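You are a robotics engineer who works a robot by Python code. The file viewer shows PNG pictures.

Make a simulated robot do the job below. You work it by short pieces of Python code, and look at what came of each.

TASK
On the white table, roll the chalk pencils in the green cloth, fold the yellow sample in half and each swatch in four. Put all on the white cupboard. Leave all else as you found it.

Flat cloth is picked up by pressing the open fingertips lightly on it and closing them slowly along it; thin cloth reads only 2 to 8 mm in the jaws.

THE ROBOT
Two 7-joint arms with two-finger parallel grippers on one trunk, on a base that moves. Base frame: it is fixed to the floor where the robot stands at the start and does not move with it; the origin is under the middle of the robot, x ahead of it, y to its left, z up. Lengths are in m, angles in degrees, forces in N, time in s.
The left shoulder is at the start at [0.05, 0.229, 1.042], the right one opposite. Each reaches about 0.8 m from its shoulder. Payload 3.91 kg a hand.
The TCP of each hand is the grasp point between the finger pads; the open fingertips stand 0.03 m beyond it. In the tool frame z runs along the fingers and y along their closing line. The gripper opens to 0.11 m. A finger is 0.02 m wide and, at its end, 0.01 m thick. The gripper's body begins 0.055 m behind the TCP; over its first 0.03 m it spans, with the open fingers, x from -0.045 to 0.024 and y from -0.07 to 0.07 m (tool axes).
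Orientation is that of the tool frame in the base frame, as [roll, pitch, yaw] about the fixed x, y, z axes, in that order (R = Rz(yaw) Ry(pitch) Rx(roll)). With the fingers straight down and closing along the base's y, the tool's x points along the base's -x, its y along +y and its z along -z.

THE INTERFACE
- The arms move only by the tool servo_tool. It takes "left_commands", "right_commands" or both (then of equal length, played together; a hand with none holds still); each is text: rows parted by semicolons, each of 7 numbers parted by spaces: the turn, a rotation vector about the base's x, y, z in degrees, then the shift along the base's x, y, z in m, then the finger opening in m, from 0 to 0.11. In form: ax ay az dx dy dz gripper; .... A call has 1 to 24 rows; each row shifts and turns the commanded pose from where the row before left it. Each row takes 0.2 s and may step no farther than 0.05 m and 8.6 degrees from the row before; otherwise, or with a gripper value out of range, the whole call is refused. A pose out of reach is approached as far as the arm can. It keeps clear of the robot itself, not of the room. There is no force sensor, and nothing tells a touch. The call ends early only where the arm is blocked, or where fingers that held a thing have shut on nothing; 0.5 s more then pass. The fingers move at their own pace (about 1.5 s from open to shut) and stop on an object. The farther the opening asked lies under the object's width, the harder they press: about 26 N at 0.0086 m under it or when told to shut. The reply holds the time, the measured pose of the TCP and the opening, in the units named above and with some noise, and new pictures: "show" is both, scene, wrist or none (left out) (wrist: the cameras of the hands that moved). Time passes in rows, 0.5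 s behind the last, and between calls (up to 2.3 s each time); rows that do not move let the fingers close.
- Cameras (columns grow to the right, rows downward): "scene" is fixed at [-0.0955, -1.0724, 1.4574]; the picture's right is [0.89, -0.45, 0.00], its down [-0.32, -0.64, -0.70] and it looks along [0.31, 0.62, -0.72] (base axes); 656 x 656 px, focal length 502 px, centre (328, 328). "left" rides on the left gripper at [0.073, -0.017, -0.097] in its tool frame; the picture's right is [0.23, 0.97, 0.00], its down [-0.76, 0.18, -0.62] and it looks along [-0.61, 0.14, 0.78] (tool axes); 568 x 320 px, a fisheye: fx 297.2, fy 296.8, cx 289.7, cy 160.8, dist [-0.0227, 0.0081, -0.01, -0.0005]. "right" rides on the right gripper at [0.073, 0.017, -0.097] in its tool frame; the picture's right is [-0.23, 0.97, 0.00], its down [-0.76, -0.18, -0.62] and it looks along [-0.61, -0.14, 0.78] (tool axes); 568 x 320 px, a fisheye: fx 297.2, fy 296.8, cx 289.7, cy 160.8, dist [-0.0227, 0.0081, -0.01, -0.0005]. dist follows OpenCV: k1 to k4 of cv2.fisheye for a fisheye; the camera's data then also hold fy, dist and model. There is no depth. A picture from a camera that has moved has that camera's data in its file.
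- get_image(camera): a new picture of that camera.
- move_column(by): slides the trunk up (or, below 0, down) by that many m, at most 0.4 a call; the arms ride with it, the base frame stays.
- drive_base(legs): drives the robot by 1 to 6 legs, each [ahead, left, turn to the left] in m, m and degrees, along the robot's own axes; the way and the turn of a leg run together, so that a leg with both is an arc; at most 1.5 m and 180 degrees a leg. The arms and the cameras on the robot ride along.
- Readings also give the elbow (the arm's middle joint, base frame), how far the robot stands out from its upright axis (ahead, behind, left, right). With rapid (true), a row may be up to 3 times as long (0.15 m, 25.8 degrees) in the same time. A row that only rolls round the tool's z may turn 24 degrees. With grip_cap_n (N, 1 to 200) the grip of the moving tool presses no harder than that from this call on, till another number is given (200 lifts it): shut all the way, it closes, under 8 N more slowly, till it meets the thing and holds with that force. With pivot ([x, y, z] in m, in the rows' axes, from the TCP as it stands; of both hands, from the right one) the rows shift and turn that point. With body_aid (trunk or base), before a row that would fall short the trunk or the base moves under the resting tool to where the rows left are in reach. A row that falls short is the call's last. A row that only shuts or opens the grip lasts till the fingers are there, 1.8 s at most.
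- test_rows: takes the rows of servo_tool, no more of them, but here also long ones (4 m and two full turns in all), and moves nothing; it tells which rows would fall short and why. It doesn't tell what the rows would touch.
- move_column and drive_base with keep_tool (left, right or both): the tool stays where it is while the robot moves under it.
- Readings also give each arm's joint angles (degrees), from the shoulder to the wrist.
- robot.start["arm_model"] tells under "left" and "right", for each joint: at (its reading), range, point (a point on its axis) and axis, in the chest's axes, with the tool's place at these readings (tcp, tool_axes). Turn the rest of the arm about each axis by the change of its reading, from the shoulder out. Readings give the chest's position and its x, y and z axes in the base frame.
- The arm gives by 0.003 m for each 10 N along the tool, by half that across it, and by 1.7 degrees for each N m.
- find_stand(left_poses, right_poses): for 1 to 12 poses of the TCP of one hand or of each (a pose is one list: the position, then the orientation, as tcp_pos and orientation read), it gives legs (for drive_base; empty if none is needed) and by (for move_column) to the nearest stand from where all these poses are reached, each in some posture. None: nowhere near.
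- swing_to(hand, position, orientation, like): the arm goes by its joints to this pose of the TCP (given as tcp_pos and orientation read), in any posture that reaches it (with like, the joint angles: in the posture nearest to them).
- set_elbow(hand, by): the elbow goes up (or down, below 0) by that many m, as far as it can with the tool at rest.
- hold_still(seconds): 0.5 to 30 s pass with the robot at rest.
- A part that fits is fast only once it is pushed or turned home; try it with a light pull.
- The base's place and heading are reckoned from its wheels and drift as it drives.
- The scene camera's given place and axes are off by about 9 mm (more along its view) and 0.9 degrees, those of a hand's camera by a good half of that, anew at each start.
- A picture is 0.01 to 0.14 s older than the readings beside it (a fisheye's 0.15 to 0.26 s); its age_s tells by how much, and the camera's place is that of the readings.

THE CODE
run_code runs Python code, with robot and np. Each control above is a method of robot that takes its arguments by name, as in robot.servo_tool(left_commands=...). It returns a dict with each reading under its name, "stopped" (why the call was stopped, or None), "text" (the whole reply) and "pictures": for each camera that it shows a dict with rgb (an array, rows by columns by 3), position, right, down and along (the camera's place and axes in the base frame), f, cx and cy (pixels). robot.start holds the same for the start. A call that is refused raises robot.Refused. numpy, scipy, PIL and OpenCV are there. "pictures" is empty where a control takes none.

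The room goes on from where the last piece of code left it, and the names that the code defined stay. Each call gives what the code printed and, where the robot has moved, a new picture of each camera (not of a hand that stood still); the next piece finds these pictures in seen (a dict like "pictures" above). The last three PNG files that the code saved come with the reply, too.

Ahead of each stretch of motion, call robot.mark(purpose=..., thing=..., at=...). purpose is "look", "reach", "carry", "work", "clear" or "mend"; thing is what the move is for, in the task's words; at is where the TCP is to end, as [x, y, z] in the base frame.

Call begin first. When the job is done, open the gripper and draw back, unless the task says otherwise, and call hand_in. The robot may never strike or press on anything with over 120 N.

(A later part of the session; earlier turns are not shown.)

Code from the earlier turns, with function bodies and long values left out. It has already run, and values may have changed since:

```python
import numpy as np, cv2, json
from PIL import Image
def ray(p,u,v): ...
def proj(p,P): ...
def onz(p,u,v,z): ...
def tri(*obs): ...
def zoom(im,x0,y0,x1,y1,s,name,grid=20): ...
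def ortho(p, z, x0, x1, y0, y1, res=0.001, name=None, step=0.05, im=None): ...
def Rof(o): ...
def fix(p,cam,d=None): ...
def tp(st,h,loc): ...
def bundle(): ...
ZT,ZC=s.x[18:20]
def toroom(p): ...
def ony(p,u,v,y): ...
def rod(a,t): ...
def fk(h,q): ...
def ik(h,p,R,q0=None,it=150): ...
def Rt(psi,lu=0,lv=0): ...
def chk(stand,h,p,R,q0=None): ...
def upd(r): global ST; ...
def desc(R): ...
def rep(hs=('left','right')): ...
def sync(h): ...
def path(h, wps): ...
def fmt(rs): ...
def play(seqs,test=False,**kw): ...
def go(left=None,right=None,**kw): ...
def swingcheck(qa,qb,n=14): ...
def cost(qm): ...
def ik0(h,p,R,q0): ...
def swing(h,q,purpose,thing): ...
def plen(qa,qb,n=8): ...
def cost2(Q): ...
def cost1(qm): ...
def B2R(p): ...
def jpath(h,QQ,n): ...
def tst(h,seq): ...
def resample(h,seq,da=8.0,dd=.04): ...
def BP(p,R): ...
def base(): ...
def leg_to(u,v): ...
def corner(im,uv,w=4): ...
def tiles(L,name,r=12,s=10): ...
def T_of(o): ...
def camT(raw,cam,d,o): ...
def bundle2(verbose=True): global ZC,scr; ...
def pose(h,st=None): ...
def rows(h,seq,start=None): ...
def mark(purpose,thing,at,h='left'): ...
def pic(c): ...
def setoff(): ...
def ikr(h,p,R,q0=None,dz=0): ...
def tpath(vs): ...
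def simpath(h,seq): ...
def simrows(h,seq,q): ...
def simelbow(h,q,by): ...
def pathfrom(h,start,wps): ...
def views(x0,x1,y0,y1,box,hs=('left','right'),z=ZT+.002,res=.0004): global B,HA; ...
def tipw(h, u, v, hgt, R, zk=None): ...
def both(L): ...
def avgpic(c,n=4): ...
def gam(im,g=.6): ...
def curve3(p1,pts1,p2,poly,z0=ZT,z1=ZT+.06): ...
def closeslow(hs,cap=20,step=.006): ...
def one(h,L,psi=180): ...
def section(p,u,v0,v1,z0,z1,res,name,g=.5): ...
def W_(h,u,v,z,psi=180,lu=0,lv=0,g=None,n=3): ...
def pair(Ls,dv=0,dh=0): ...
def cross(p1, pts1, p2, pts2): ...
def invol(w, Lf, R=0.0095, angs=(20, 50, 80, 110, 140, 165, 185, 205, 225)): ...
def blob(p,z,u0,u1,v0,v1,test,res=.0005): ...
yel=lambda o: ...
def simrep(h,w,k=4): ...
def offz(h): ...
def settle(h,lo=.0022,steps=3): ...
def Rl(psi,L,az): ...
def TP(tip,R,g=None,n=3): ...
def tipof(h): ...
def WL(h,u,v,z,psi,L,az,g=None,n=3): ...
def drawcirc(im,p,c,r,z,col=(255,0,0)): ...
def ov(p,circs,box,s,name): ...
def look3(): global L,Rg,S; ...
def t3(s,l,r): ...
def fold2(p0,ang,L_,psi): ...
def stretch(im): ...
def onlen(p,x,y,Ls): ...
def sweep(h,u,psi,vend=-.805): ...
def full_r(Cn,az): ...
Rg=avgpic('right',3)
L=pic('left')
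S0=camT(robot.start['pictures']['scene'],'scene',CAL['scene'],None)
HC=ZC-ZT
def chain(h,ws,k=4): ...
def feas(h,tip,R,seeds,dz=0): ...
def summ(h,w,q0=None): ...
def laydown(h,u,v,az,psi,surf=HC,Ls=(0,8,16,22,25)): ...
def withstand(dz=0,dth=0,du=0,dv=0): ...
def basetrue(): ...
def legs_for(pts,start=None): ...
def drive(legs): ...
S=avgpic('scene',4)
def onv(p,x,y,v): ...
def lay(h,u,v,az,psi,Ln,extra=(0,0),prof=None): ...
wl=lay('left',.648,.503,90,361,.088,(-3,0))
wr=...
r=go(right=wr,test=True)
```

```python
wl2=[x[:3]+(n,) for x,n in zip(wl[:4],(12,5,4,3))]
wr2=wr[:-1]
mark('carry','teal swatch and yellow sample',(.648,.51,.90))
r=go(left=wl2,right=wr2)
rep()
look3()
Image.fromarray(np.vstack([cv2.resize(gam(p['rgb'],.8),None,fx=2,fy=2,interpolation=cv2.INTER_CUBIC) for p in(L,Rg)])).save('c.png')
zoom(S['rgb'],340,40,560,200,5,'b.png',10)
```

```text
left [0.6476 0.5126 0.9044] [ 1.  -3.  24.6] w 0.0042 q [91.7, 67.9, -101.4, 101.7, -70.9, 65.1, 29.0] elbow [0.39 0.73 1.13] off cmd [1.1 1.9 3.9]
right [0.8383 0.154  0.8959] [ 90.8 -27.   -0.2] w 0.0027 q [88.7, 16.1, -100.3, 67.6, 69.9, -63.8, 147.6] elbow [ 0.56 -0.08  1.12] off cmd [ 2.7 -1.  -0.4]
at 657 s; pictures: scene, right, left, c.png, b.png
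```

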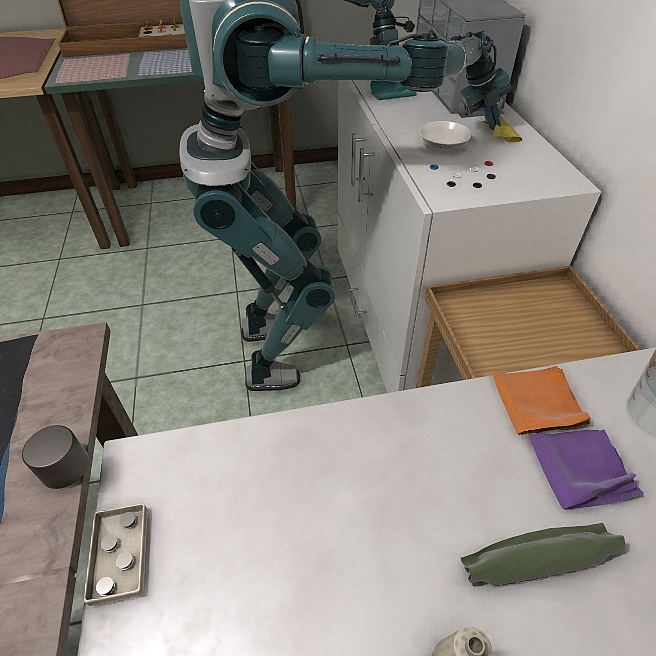

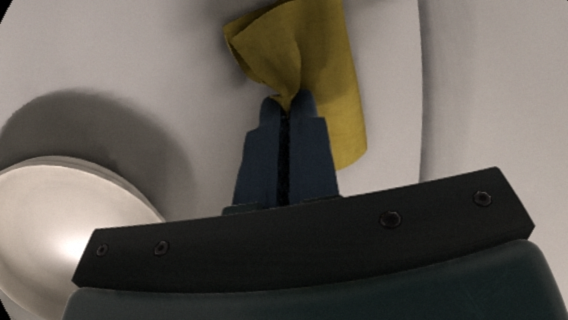

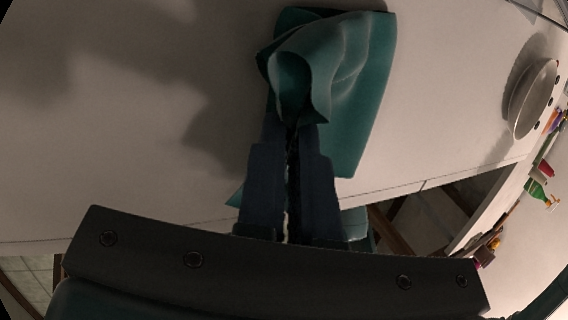

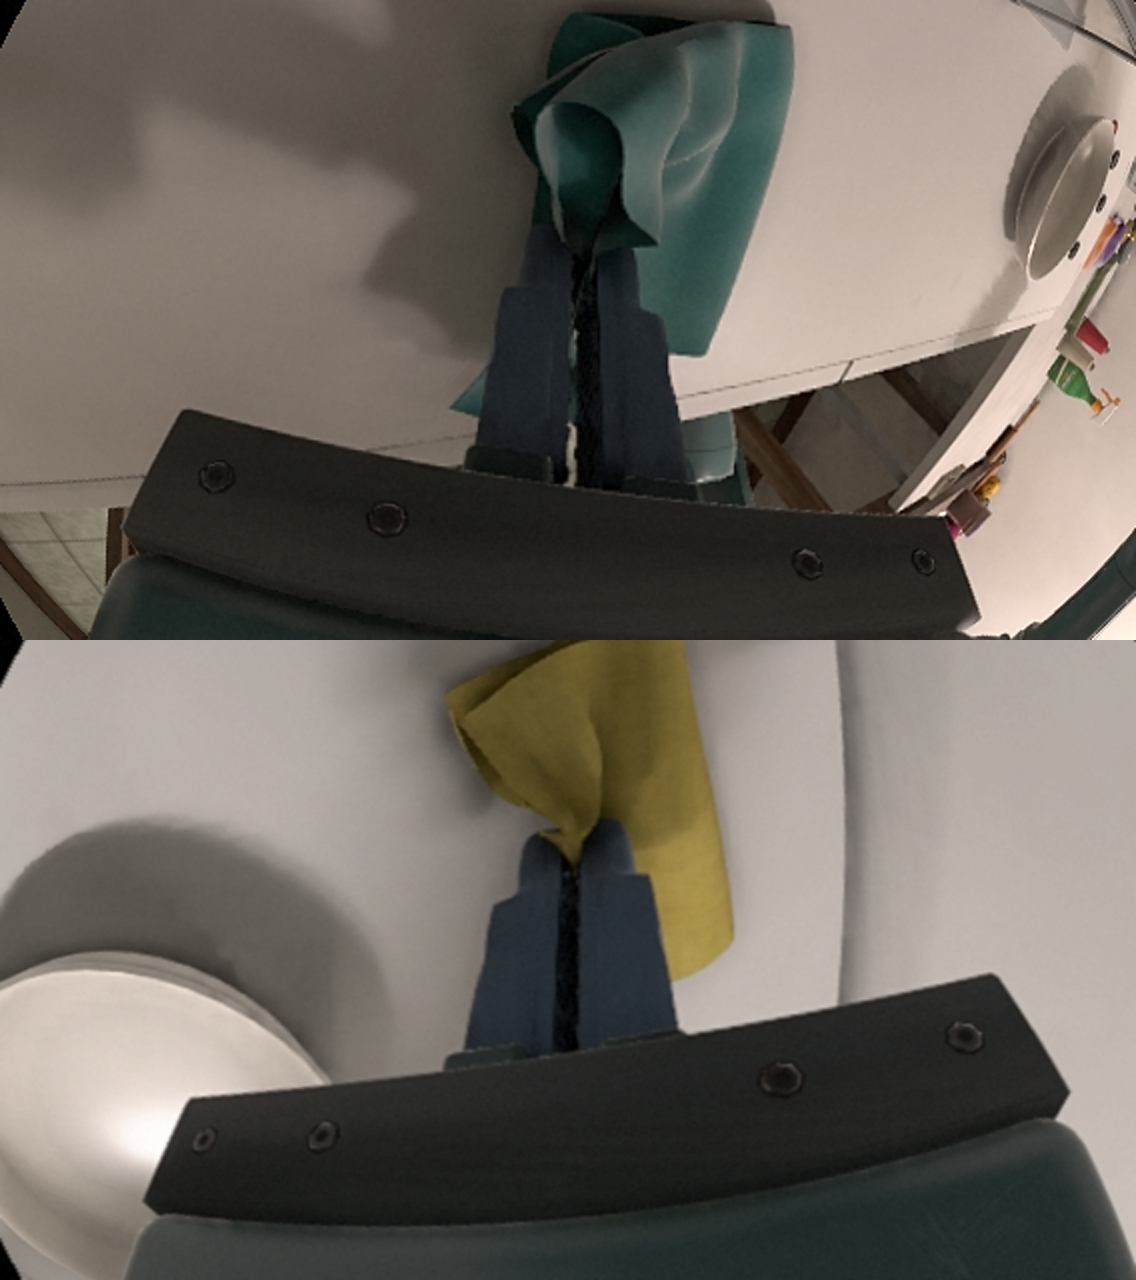

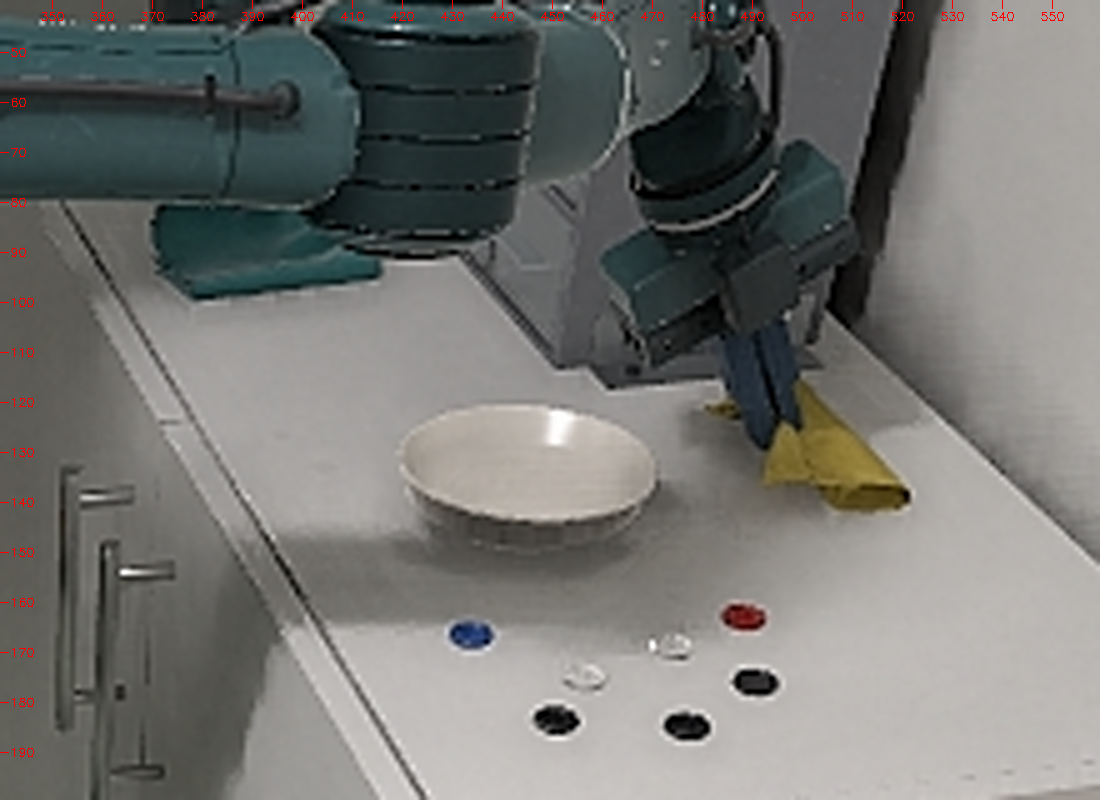

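```python
wl3=[W_('left',.648,.505,HC+.009,361,-3,25,None,3)];wr3=[W_('right',.843,.155,HC+.014,91,-27,0,None,3)]
r=go(left=wl3,right=wr3);rep()
mark('clear','teal swatch and yellow sample',(.645,.54,.94))
wl4=[W_('left',.648,.508,HC+.011,361,-3,25,.014,1),W_('left',.648,.514,HC+.017,361,-3,25,.03,3),W_('left',.646,.528,HC+.06,361,-3,20,.03,4)]
wr4=[W_('right',.840,.155,HC+.016,91,-27,0,.014,1),W_('right',.834,.155,HC+.022,91,-27,0,.03,3),W_('right',.824,.155,HC+.065,91,-22,0,.03,4)]
r=go(left=wl4,right=wr4);rep()
look3()
Image.fromarray(np.vstack([cv2.resize(gam(p['rgb'],.7),None,fx=2,fy=2,interpolation=cv2.INTER_CUBIC) for p in(L,Rg)])).save('c.png')
zoom(S['rgb'],340,40,560,200,5,'b.png',10)
```

```text
left [0.6468 0.5194 0.8898] [ 0.9 -3.1 24.6] w 0.0042 q [89.9, 68.3, -101.7, 100.8, -71.2, 63.6, 27.0] elbow [0.39 0.73 1.12] off cmd [0.3 1.8 4.3]
right [0.8318 0.154  0.8858] [ 90.8 -27.   -0.2] w 0.0027 q [87.8, 16.7, -100.7, 69.2, 68.6, -63.3, 149.3] elbow [ 0.56 -0.08  1.11] off cmd [ 2.5 -1.  -0.5]
left [0.6454 0.54   0.9414] [ 0.9 -3.  20. ] w 0.0304 q [96.0, 70.2, -98.8, 102.0, -72.7, 73.8, 30.0] elbow [0.38 0.73 1.14] off cmd [1.  1.8 3.9]
right [0.8148 0.1542 0.938 ] [ 90.9 -22.   -0.2] w 0.03 q [92.2, 18.1, -96.4, 71.8, 75.6, -72.3, 145.9] elbow [ 0.56 -0.09  1.14] off cmd [ 2.  -0.8 -0.4]
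at 660 s; pictures: scene, right, left, c.png, b.png
```

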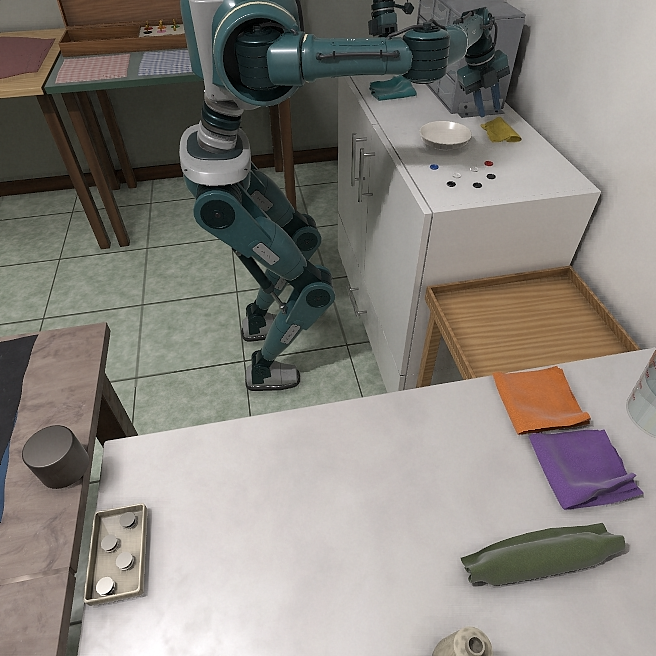

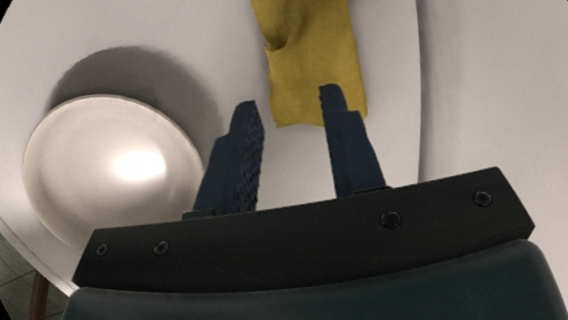

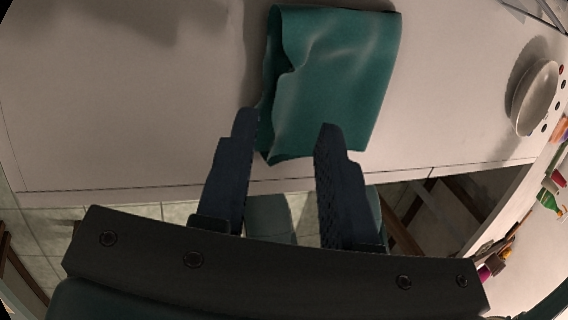

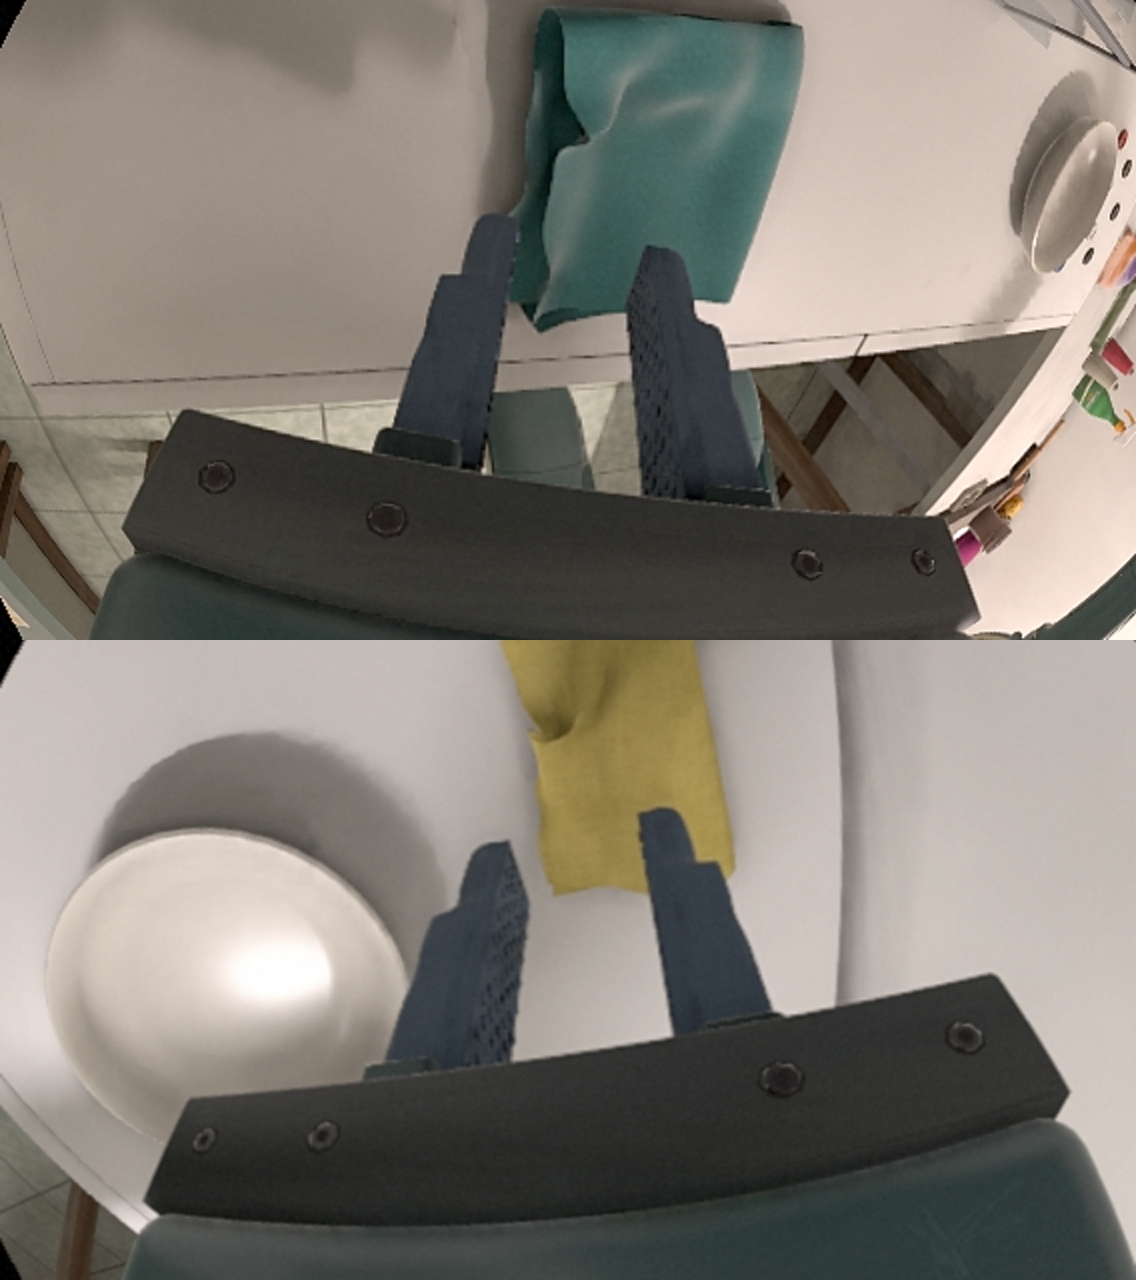

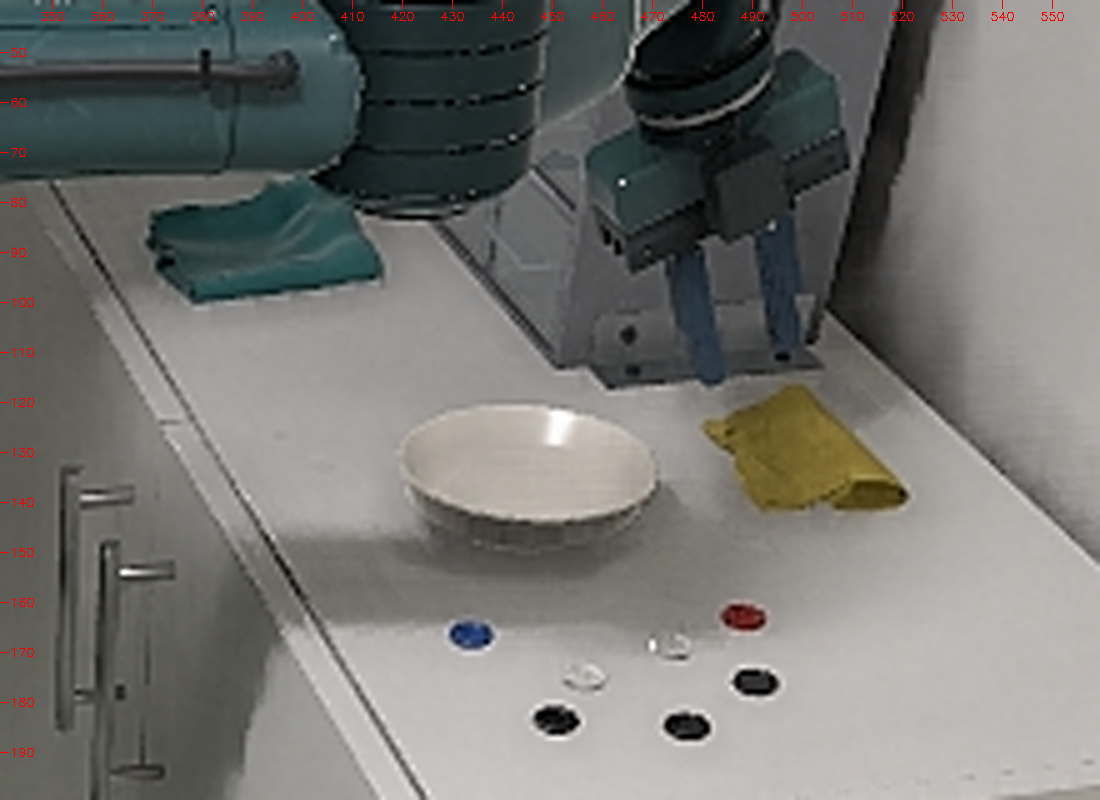

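```python
look3();LK1,RK1=L,Rg
ortho(L,ZC+.006,.54,.76,.38,.57,.0002,'a.png',.01,im=gam(L['rgb'],.6))
ortho(Rg,ZC+.004,.78,.97,.07,.25,.0002,'b.png',.01,im=gam(Rg['rgb'],.7))
zoom(S['rgb'],360,65,530,150,7,'c.png',10)
```

```text
at 660 s; pictures: a.png, b.png, c.png
```

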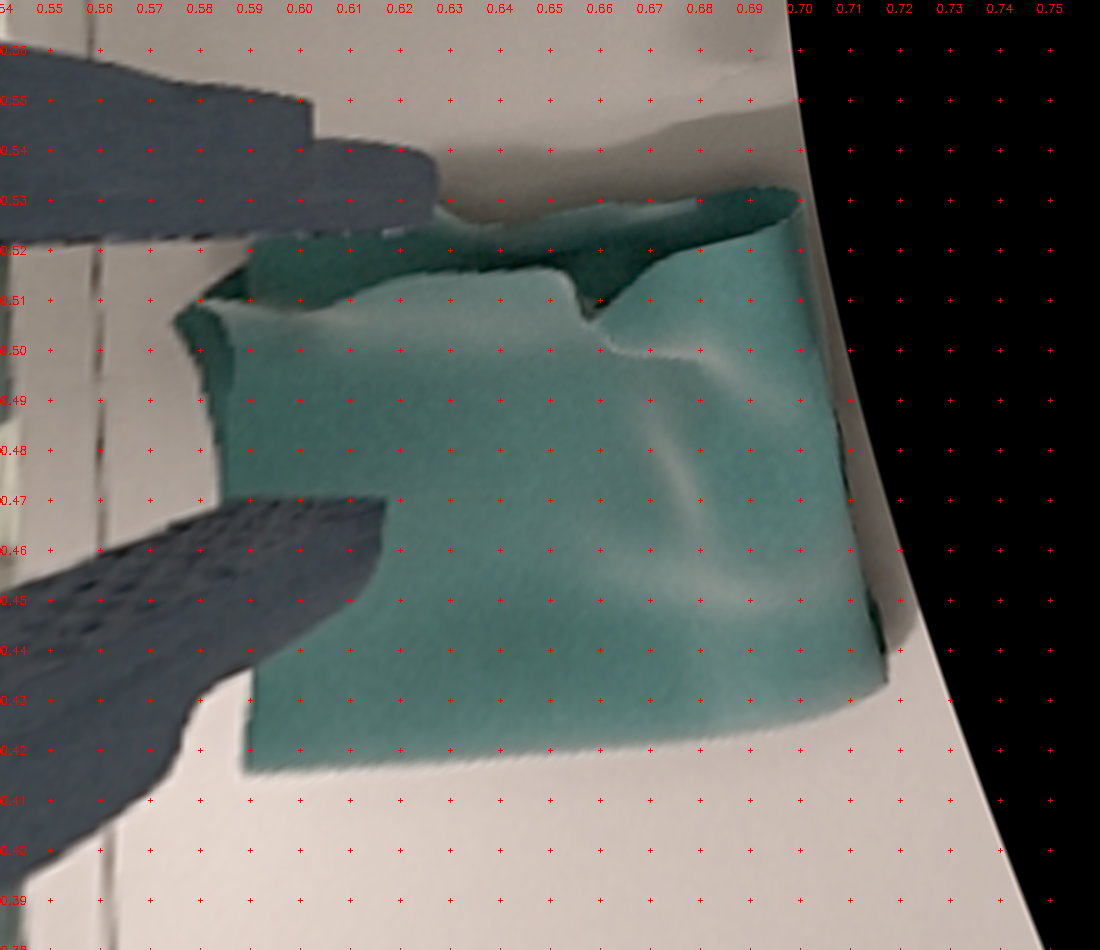

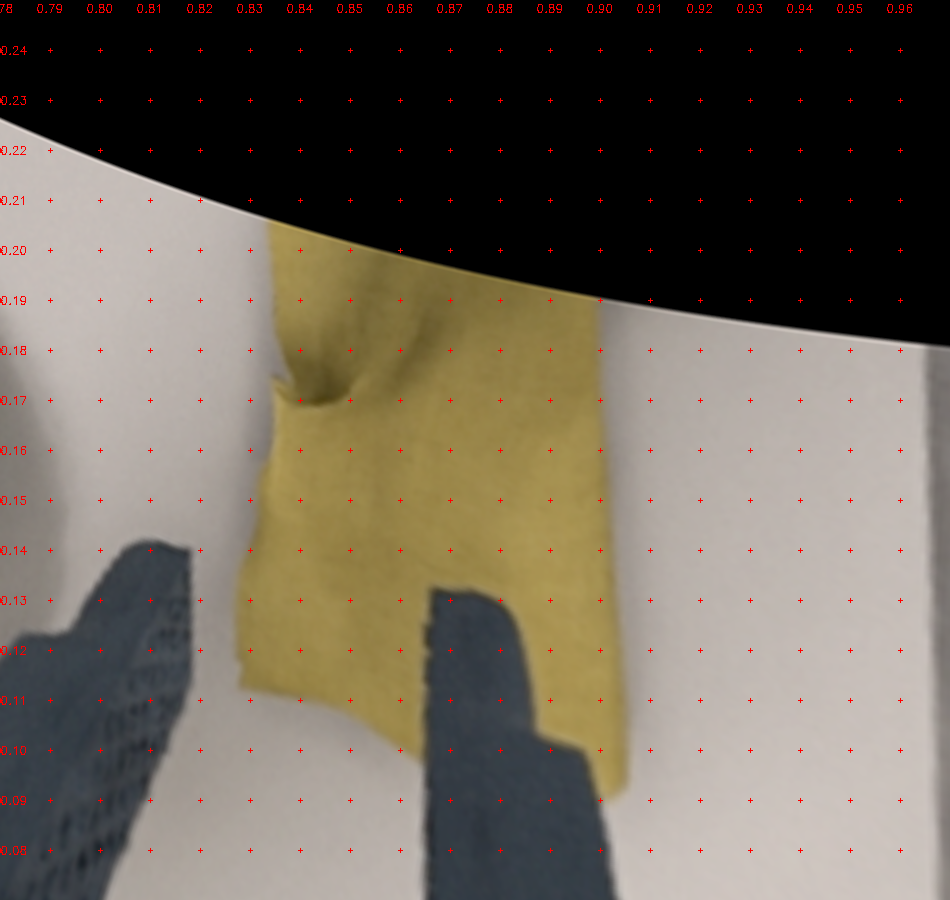

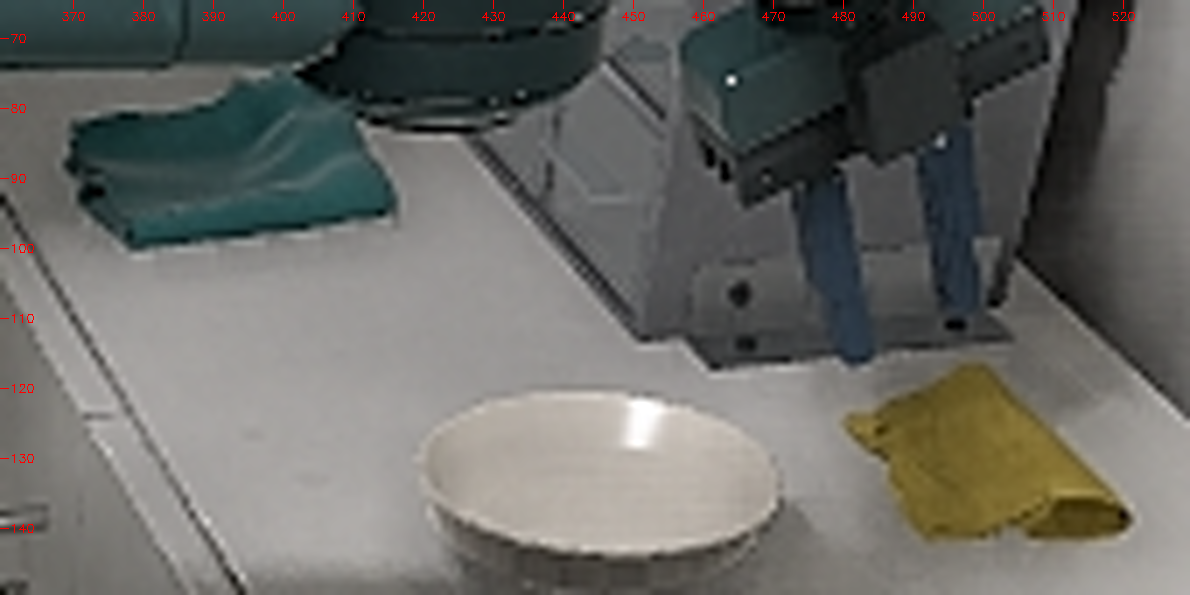

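```python
wl=[W_('left',.648,.505,HC+.06,318,-2,10,.036,6),W_('left',.648,.482,HC+.040,272,0,0,.04,7)]
wr=[W_('right',.835,.153,HC+.062,135,-19,0,.036,6),W_('right',.845,.152,HC+.045,181,-15,0,.04,7)]
summ('left',wl);summ('right',wr)
r=go(left=wl,right=wr,test=True)
if 'every row' in r['text']:
    mark('work','teal swatch and yellow sample',(.648,.482,.92))
    r=go(left=wl,right=wr);rep()
    look3()
    Image.fromarray(np.vstack([cv2.resize(gam(p['rgb'],.65)[0:240,130:480],None,fx=3,fy=3,interpolation=cv2.INTER_CUBIC) for p in(L,Rg)])).save('c.png')
    ortho(Rg,ZC+.004,.78,.97,.07,.25,.0002,'b.png',.01,im=gam(Rg['rgb'],.7))
```

```text
err 0.0 margins [ 73.  77.  46.  39.  76.  32. 135.] elbow zmin 1.14 last [  96.   54. -101.  105.  -88.   83.  -37.] [0.44 0.7  1.15]
  err 0.0 margins [77. 34. 48. 53. 79. 42. 34.] elbow zmin 1.13 last [ 91.  11. -99.  55.  85. -73.  44.] [ 0.56 -0.04  1.13]
every row is in reach
left [0.6488 0.4835 0.9224] [-88.2   0.   -0.1] w 0.0391 q [99.0, 54.0, -103.5, 105.1, -86.6, 82.7, -37.7] elbow [0.45 0.69 1.15] off cmd [0.8 1.5 3.1]
right [0.8393 0.1513 0.919 ] [-179.2  -14.9    0.3] w 0.0391 q [91.3, 10.7, -97.9, 53.7, 85.0, -74.0, 43.6] elbow [ 0.56 -0.05  1.13] off cmd [ 2.1 -0.7 -0.6]
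at 663 s; pictures: scene, right, left, c.png, b.png
```

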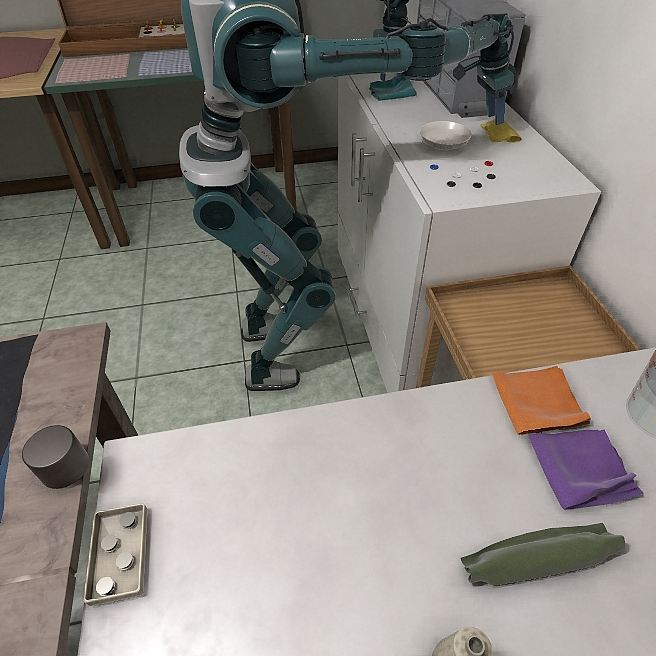

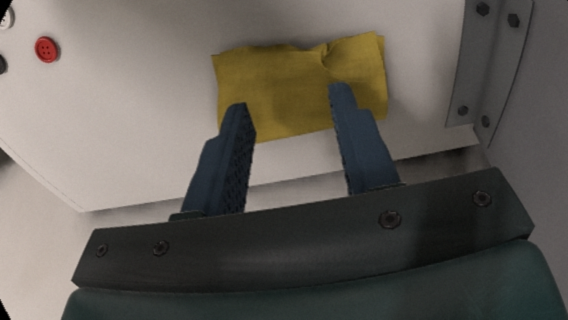

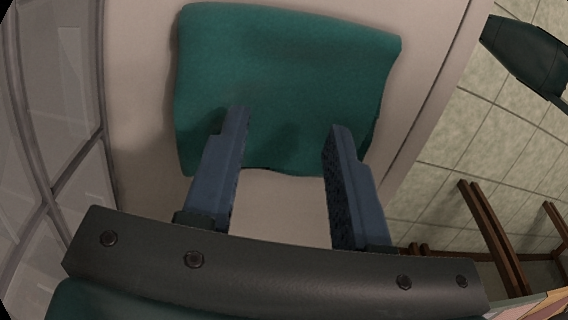

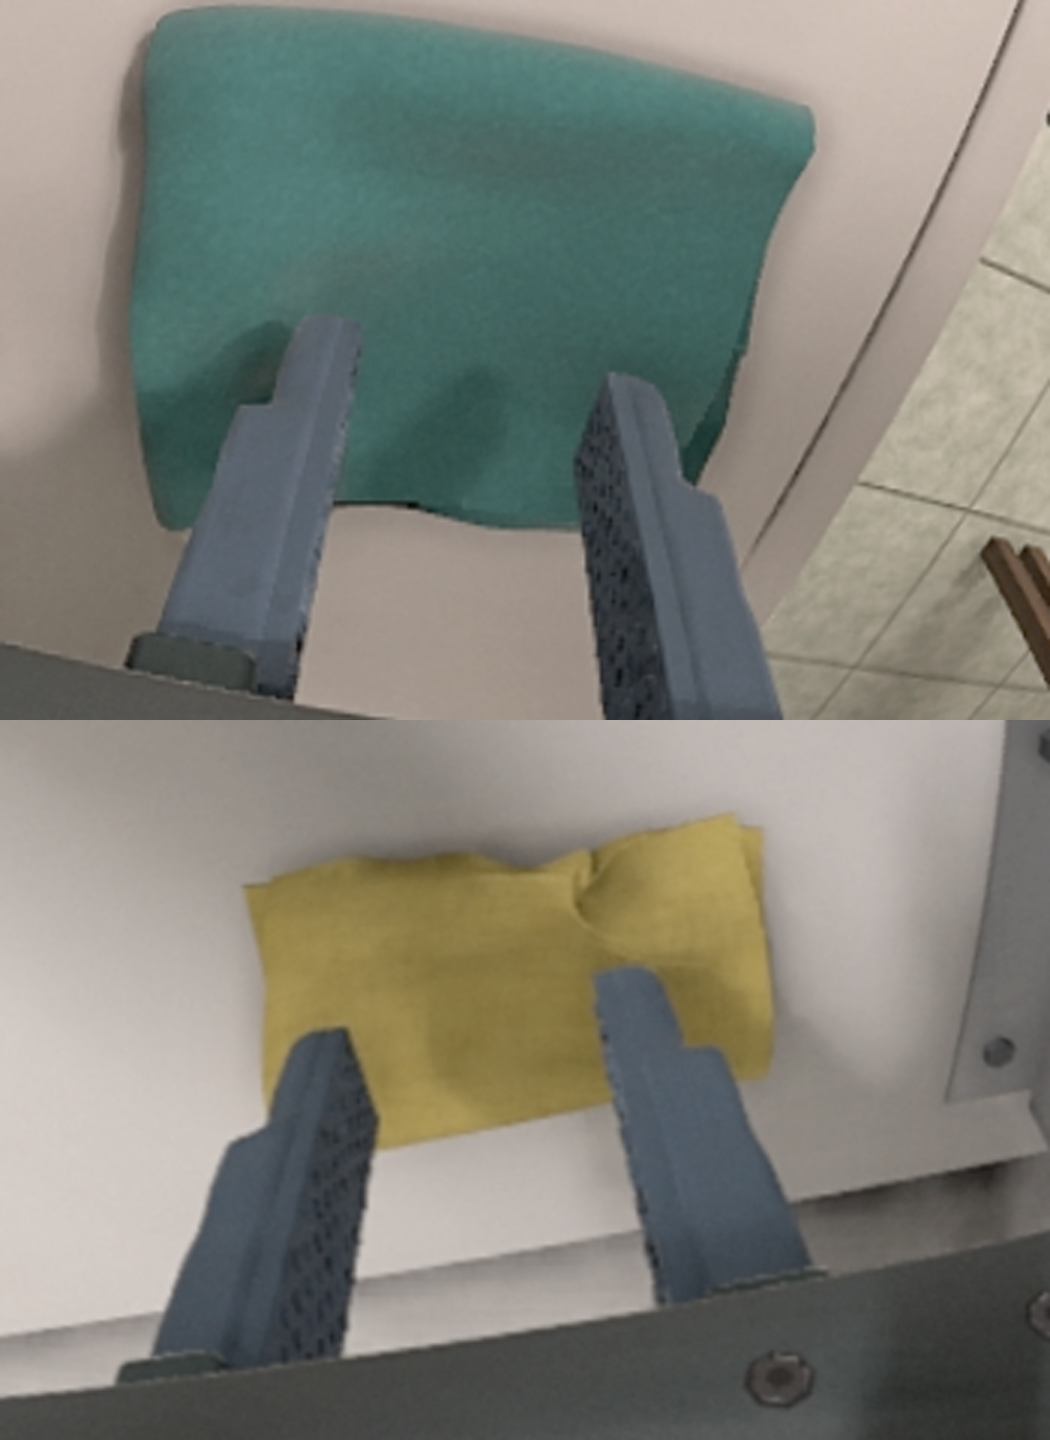

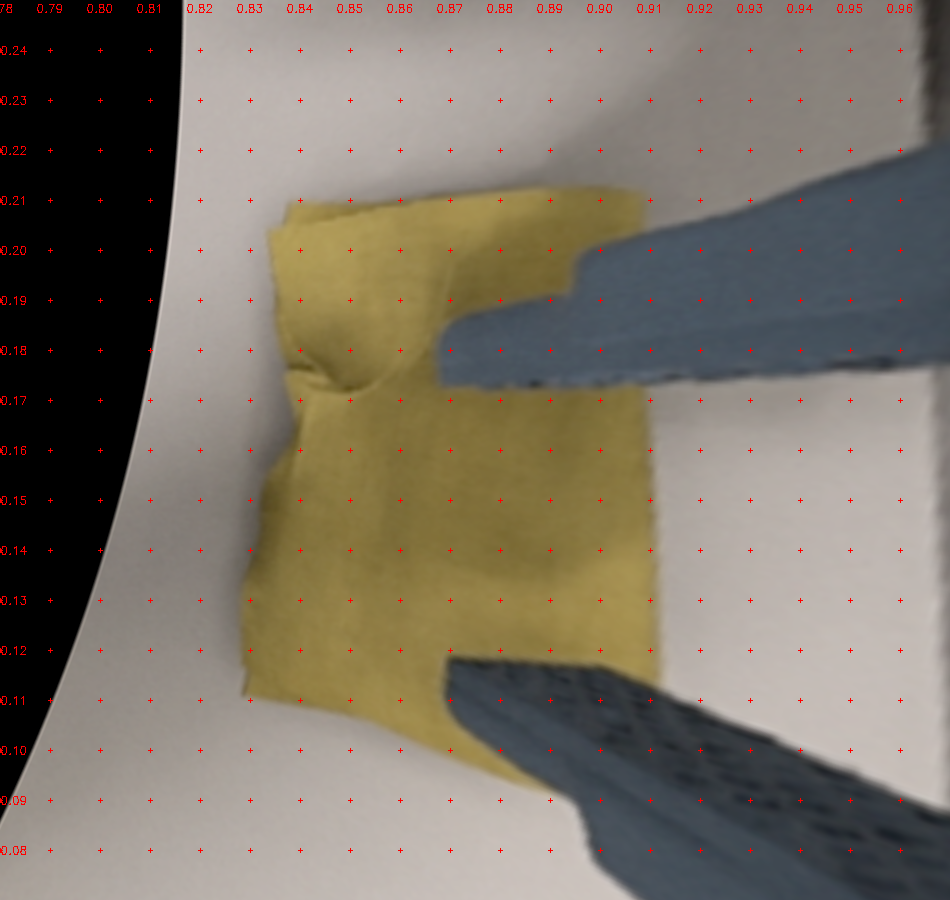

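```python
RK2=Rg;LK2=L
zoom(gam(RK1['rgb'],.6),235,0,385,140,7,'a.png',10);zoom(gam(RK2['rgb'],.6),200,20,400,160,6,'b.png',10)
S=avgpic('scene',8);zoom(gam(S['rgb'],.7),470,105,530,150,16,'c.png',5)
print(tri((RK1,277,127),(RK2,212,55)),tri((RK1,265,47),(RK2,326,44)))
```

```text
(array([0.8286, 0.112 , 0.8506]), [0.000525017749968829, 0.0005250177499689692]) (array([0.8332, 0.1754, 0.8588]), [0.00010289021383268947, 0.00010289021383285741])
at 663 s; pictures: a.png, b.png, c.png
```

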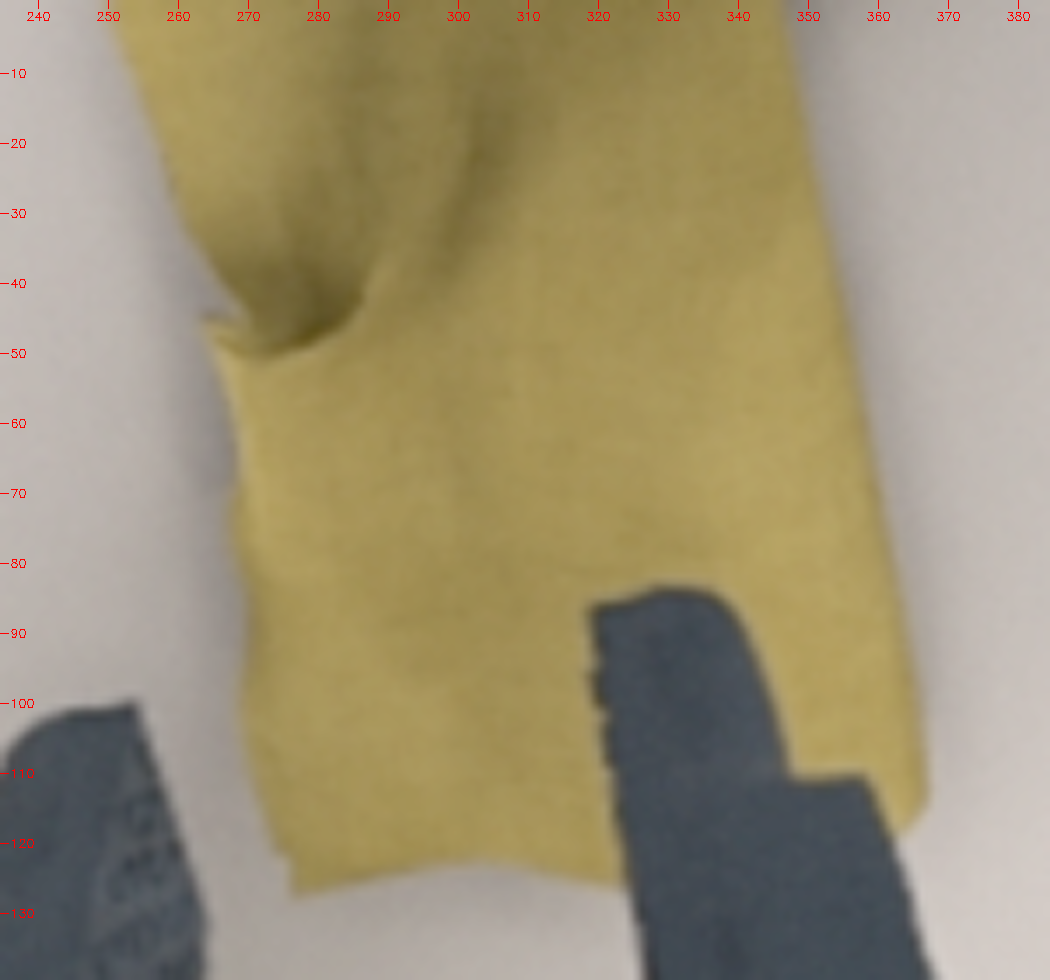

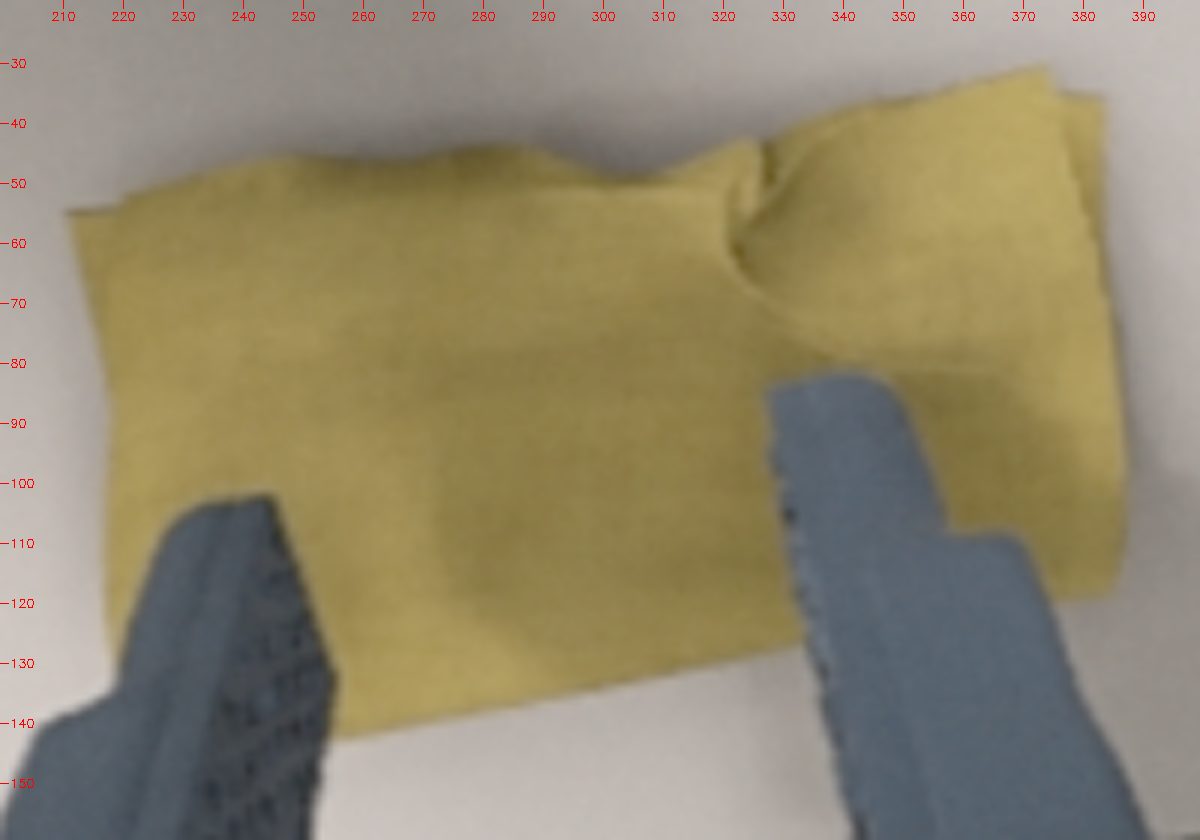

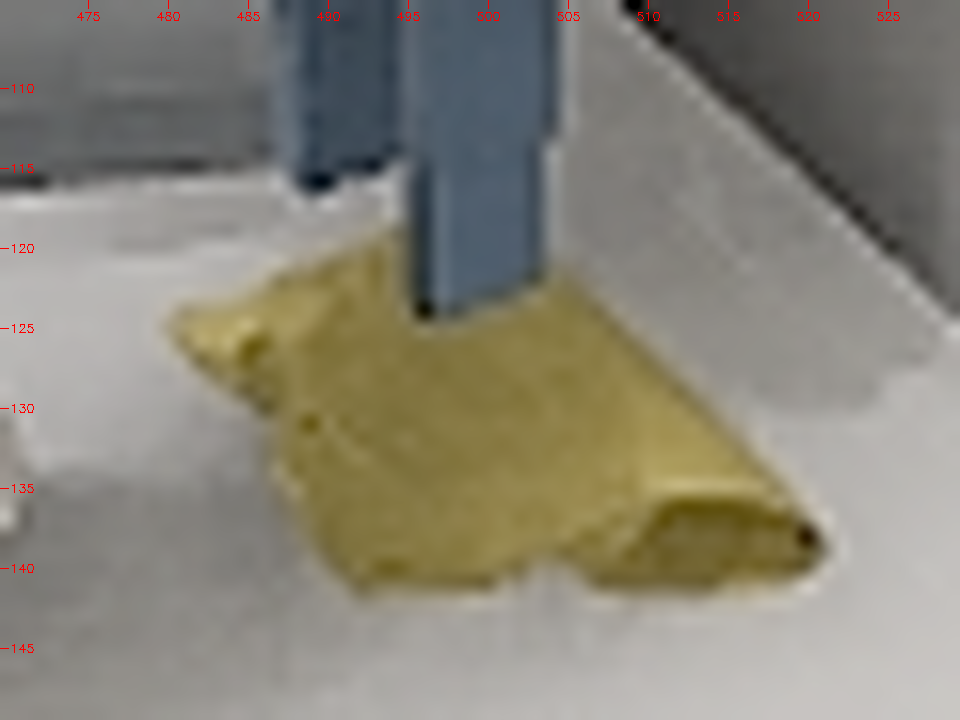

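```python
wl=[W_('left',.648,.478,HC+.016,273,0,0,.04,3),W_('left',.647,.505,HC+.011,273,0,0,.04,4),W_('left',.647,.514,HC+.003,273,0,0,.04,3)]
mark('work','teal swatch',(.647,.514,.882))
r=go(left=wl);rep(['left'])
L=avgpic('left',3);zoom(gam(L['rgb'],.6),130,0,480,240,3,'a.png',20)
S=avgpic('scene',4);zoom(gam(S['rgb'],.8),355,55,435,110,12,'b.png',10)
```

```text
left [0.648  0.5152 0.8873] [-87.   -0.5   0.1] w 0.0391 q [95.0, 58.1, -104.8, 104.2, -90.3, 78.7, -41.0] elbow [0.44 0.7  1.13] off cmd [1.  1.2 5. ]
at 665 s; pictures: scene, left, a.png, b.png
```

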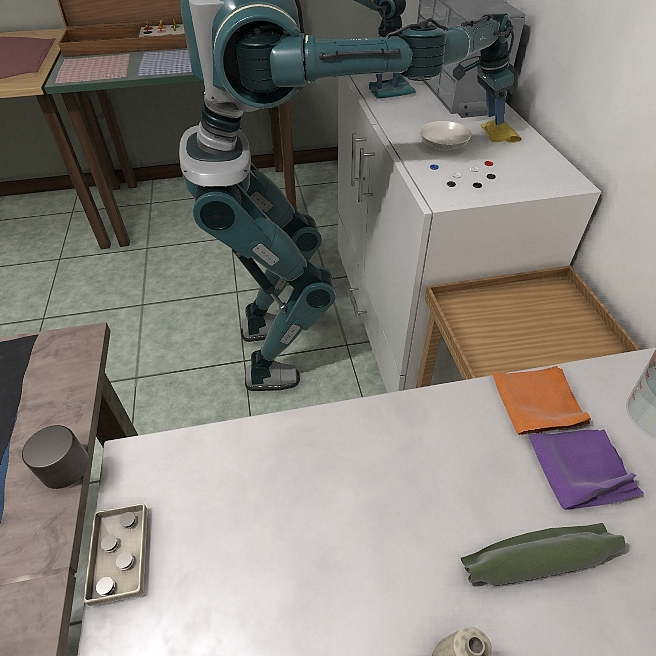

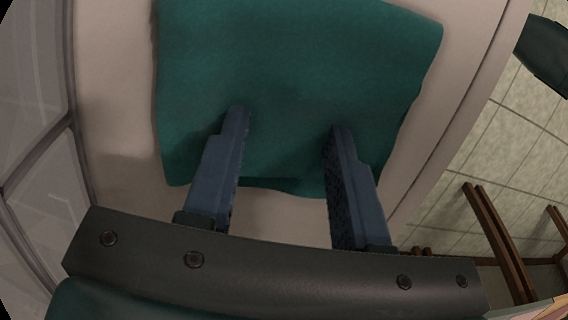

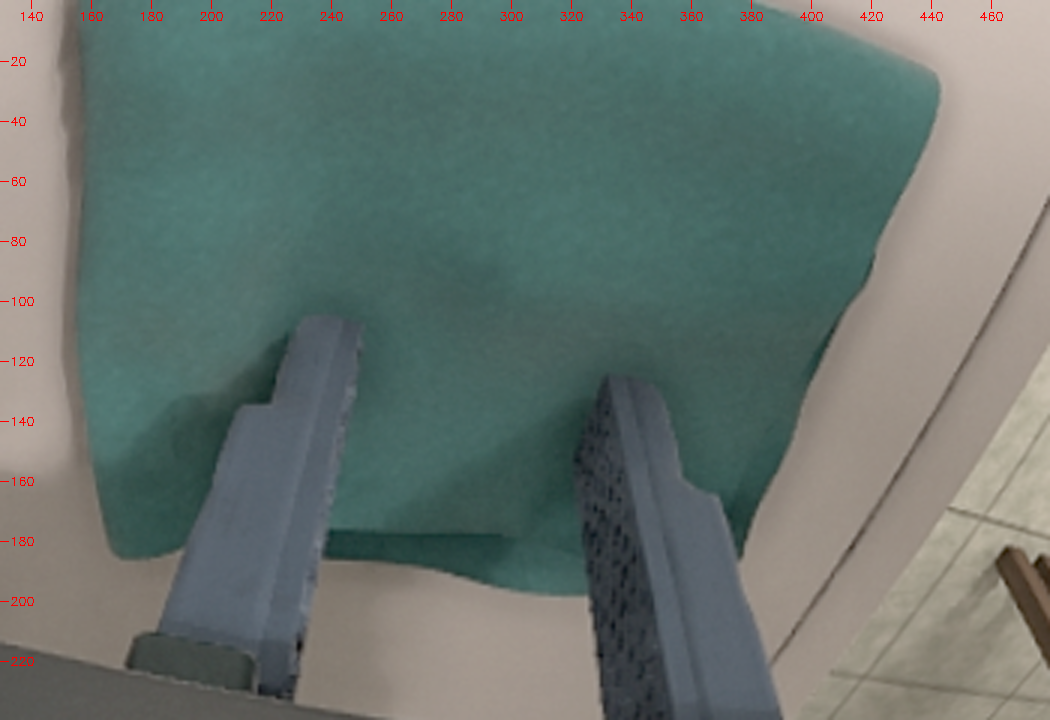

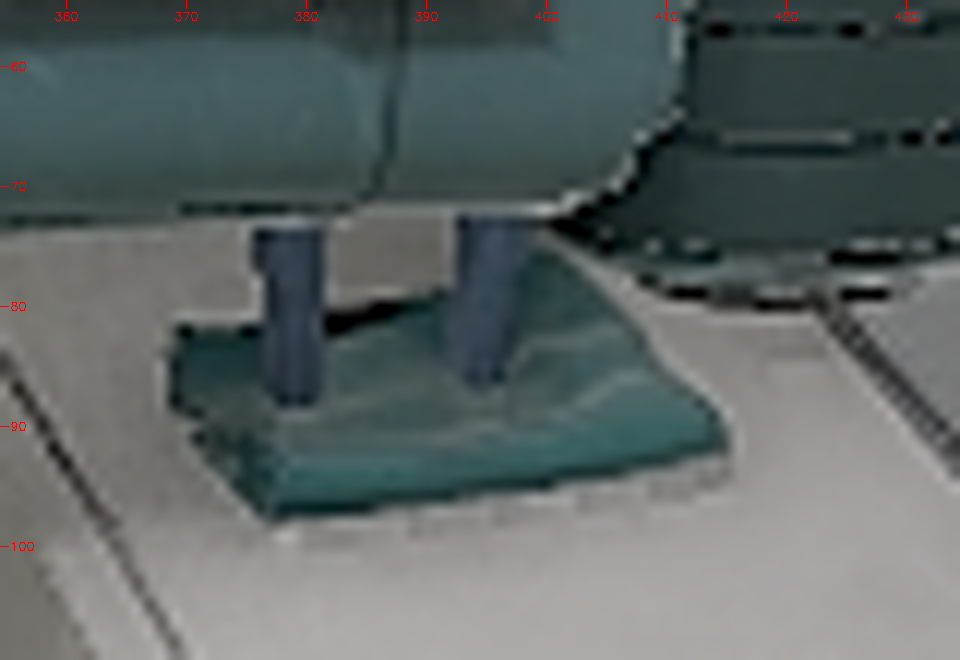

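```python
LK3=L
wl=[W_('left',.647,.514,HC+.022,273,0,0,.04,2),W_('left',.647,.528,HC+.04,273,0,-4,.04,3)]
r=go(left=wl);rep(['left'])
L=avgpic('left',4);LK4=L;zoom(gam(L['rgb'],.6),130,0,480,240,3,'a.png',20)
ortho(L,ZC+.012,.54,.76,.41,.60,.0002,'c.png',.01,im=gam(L['rgb'],.6))
S=avgpic('scene',4);zoom(gam(S['rgb'],.8),355,55,435,110,12,'b.png',10)
```

```text
left [0.6478 0.5279 0.923 ] [-87.   -0.2  -4.3] w 0.0391 q [99.1, 58.3, -103.7, 104.7, -89.9, 86.1, -40.7] elbow [0.44 0.7  1.15] off cmd [0.8 2.  3.7]
at 666 s; pictures: scene, left, a.png, c.png, b.png
```

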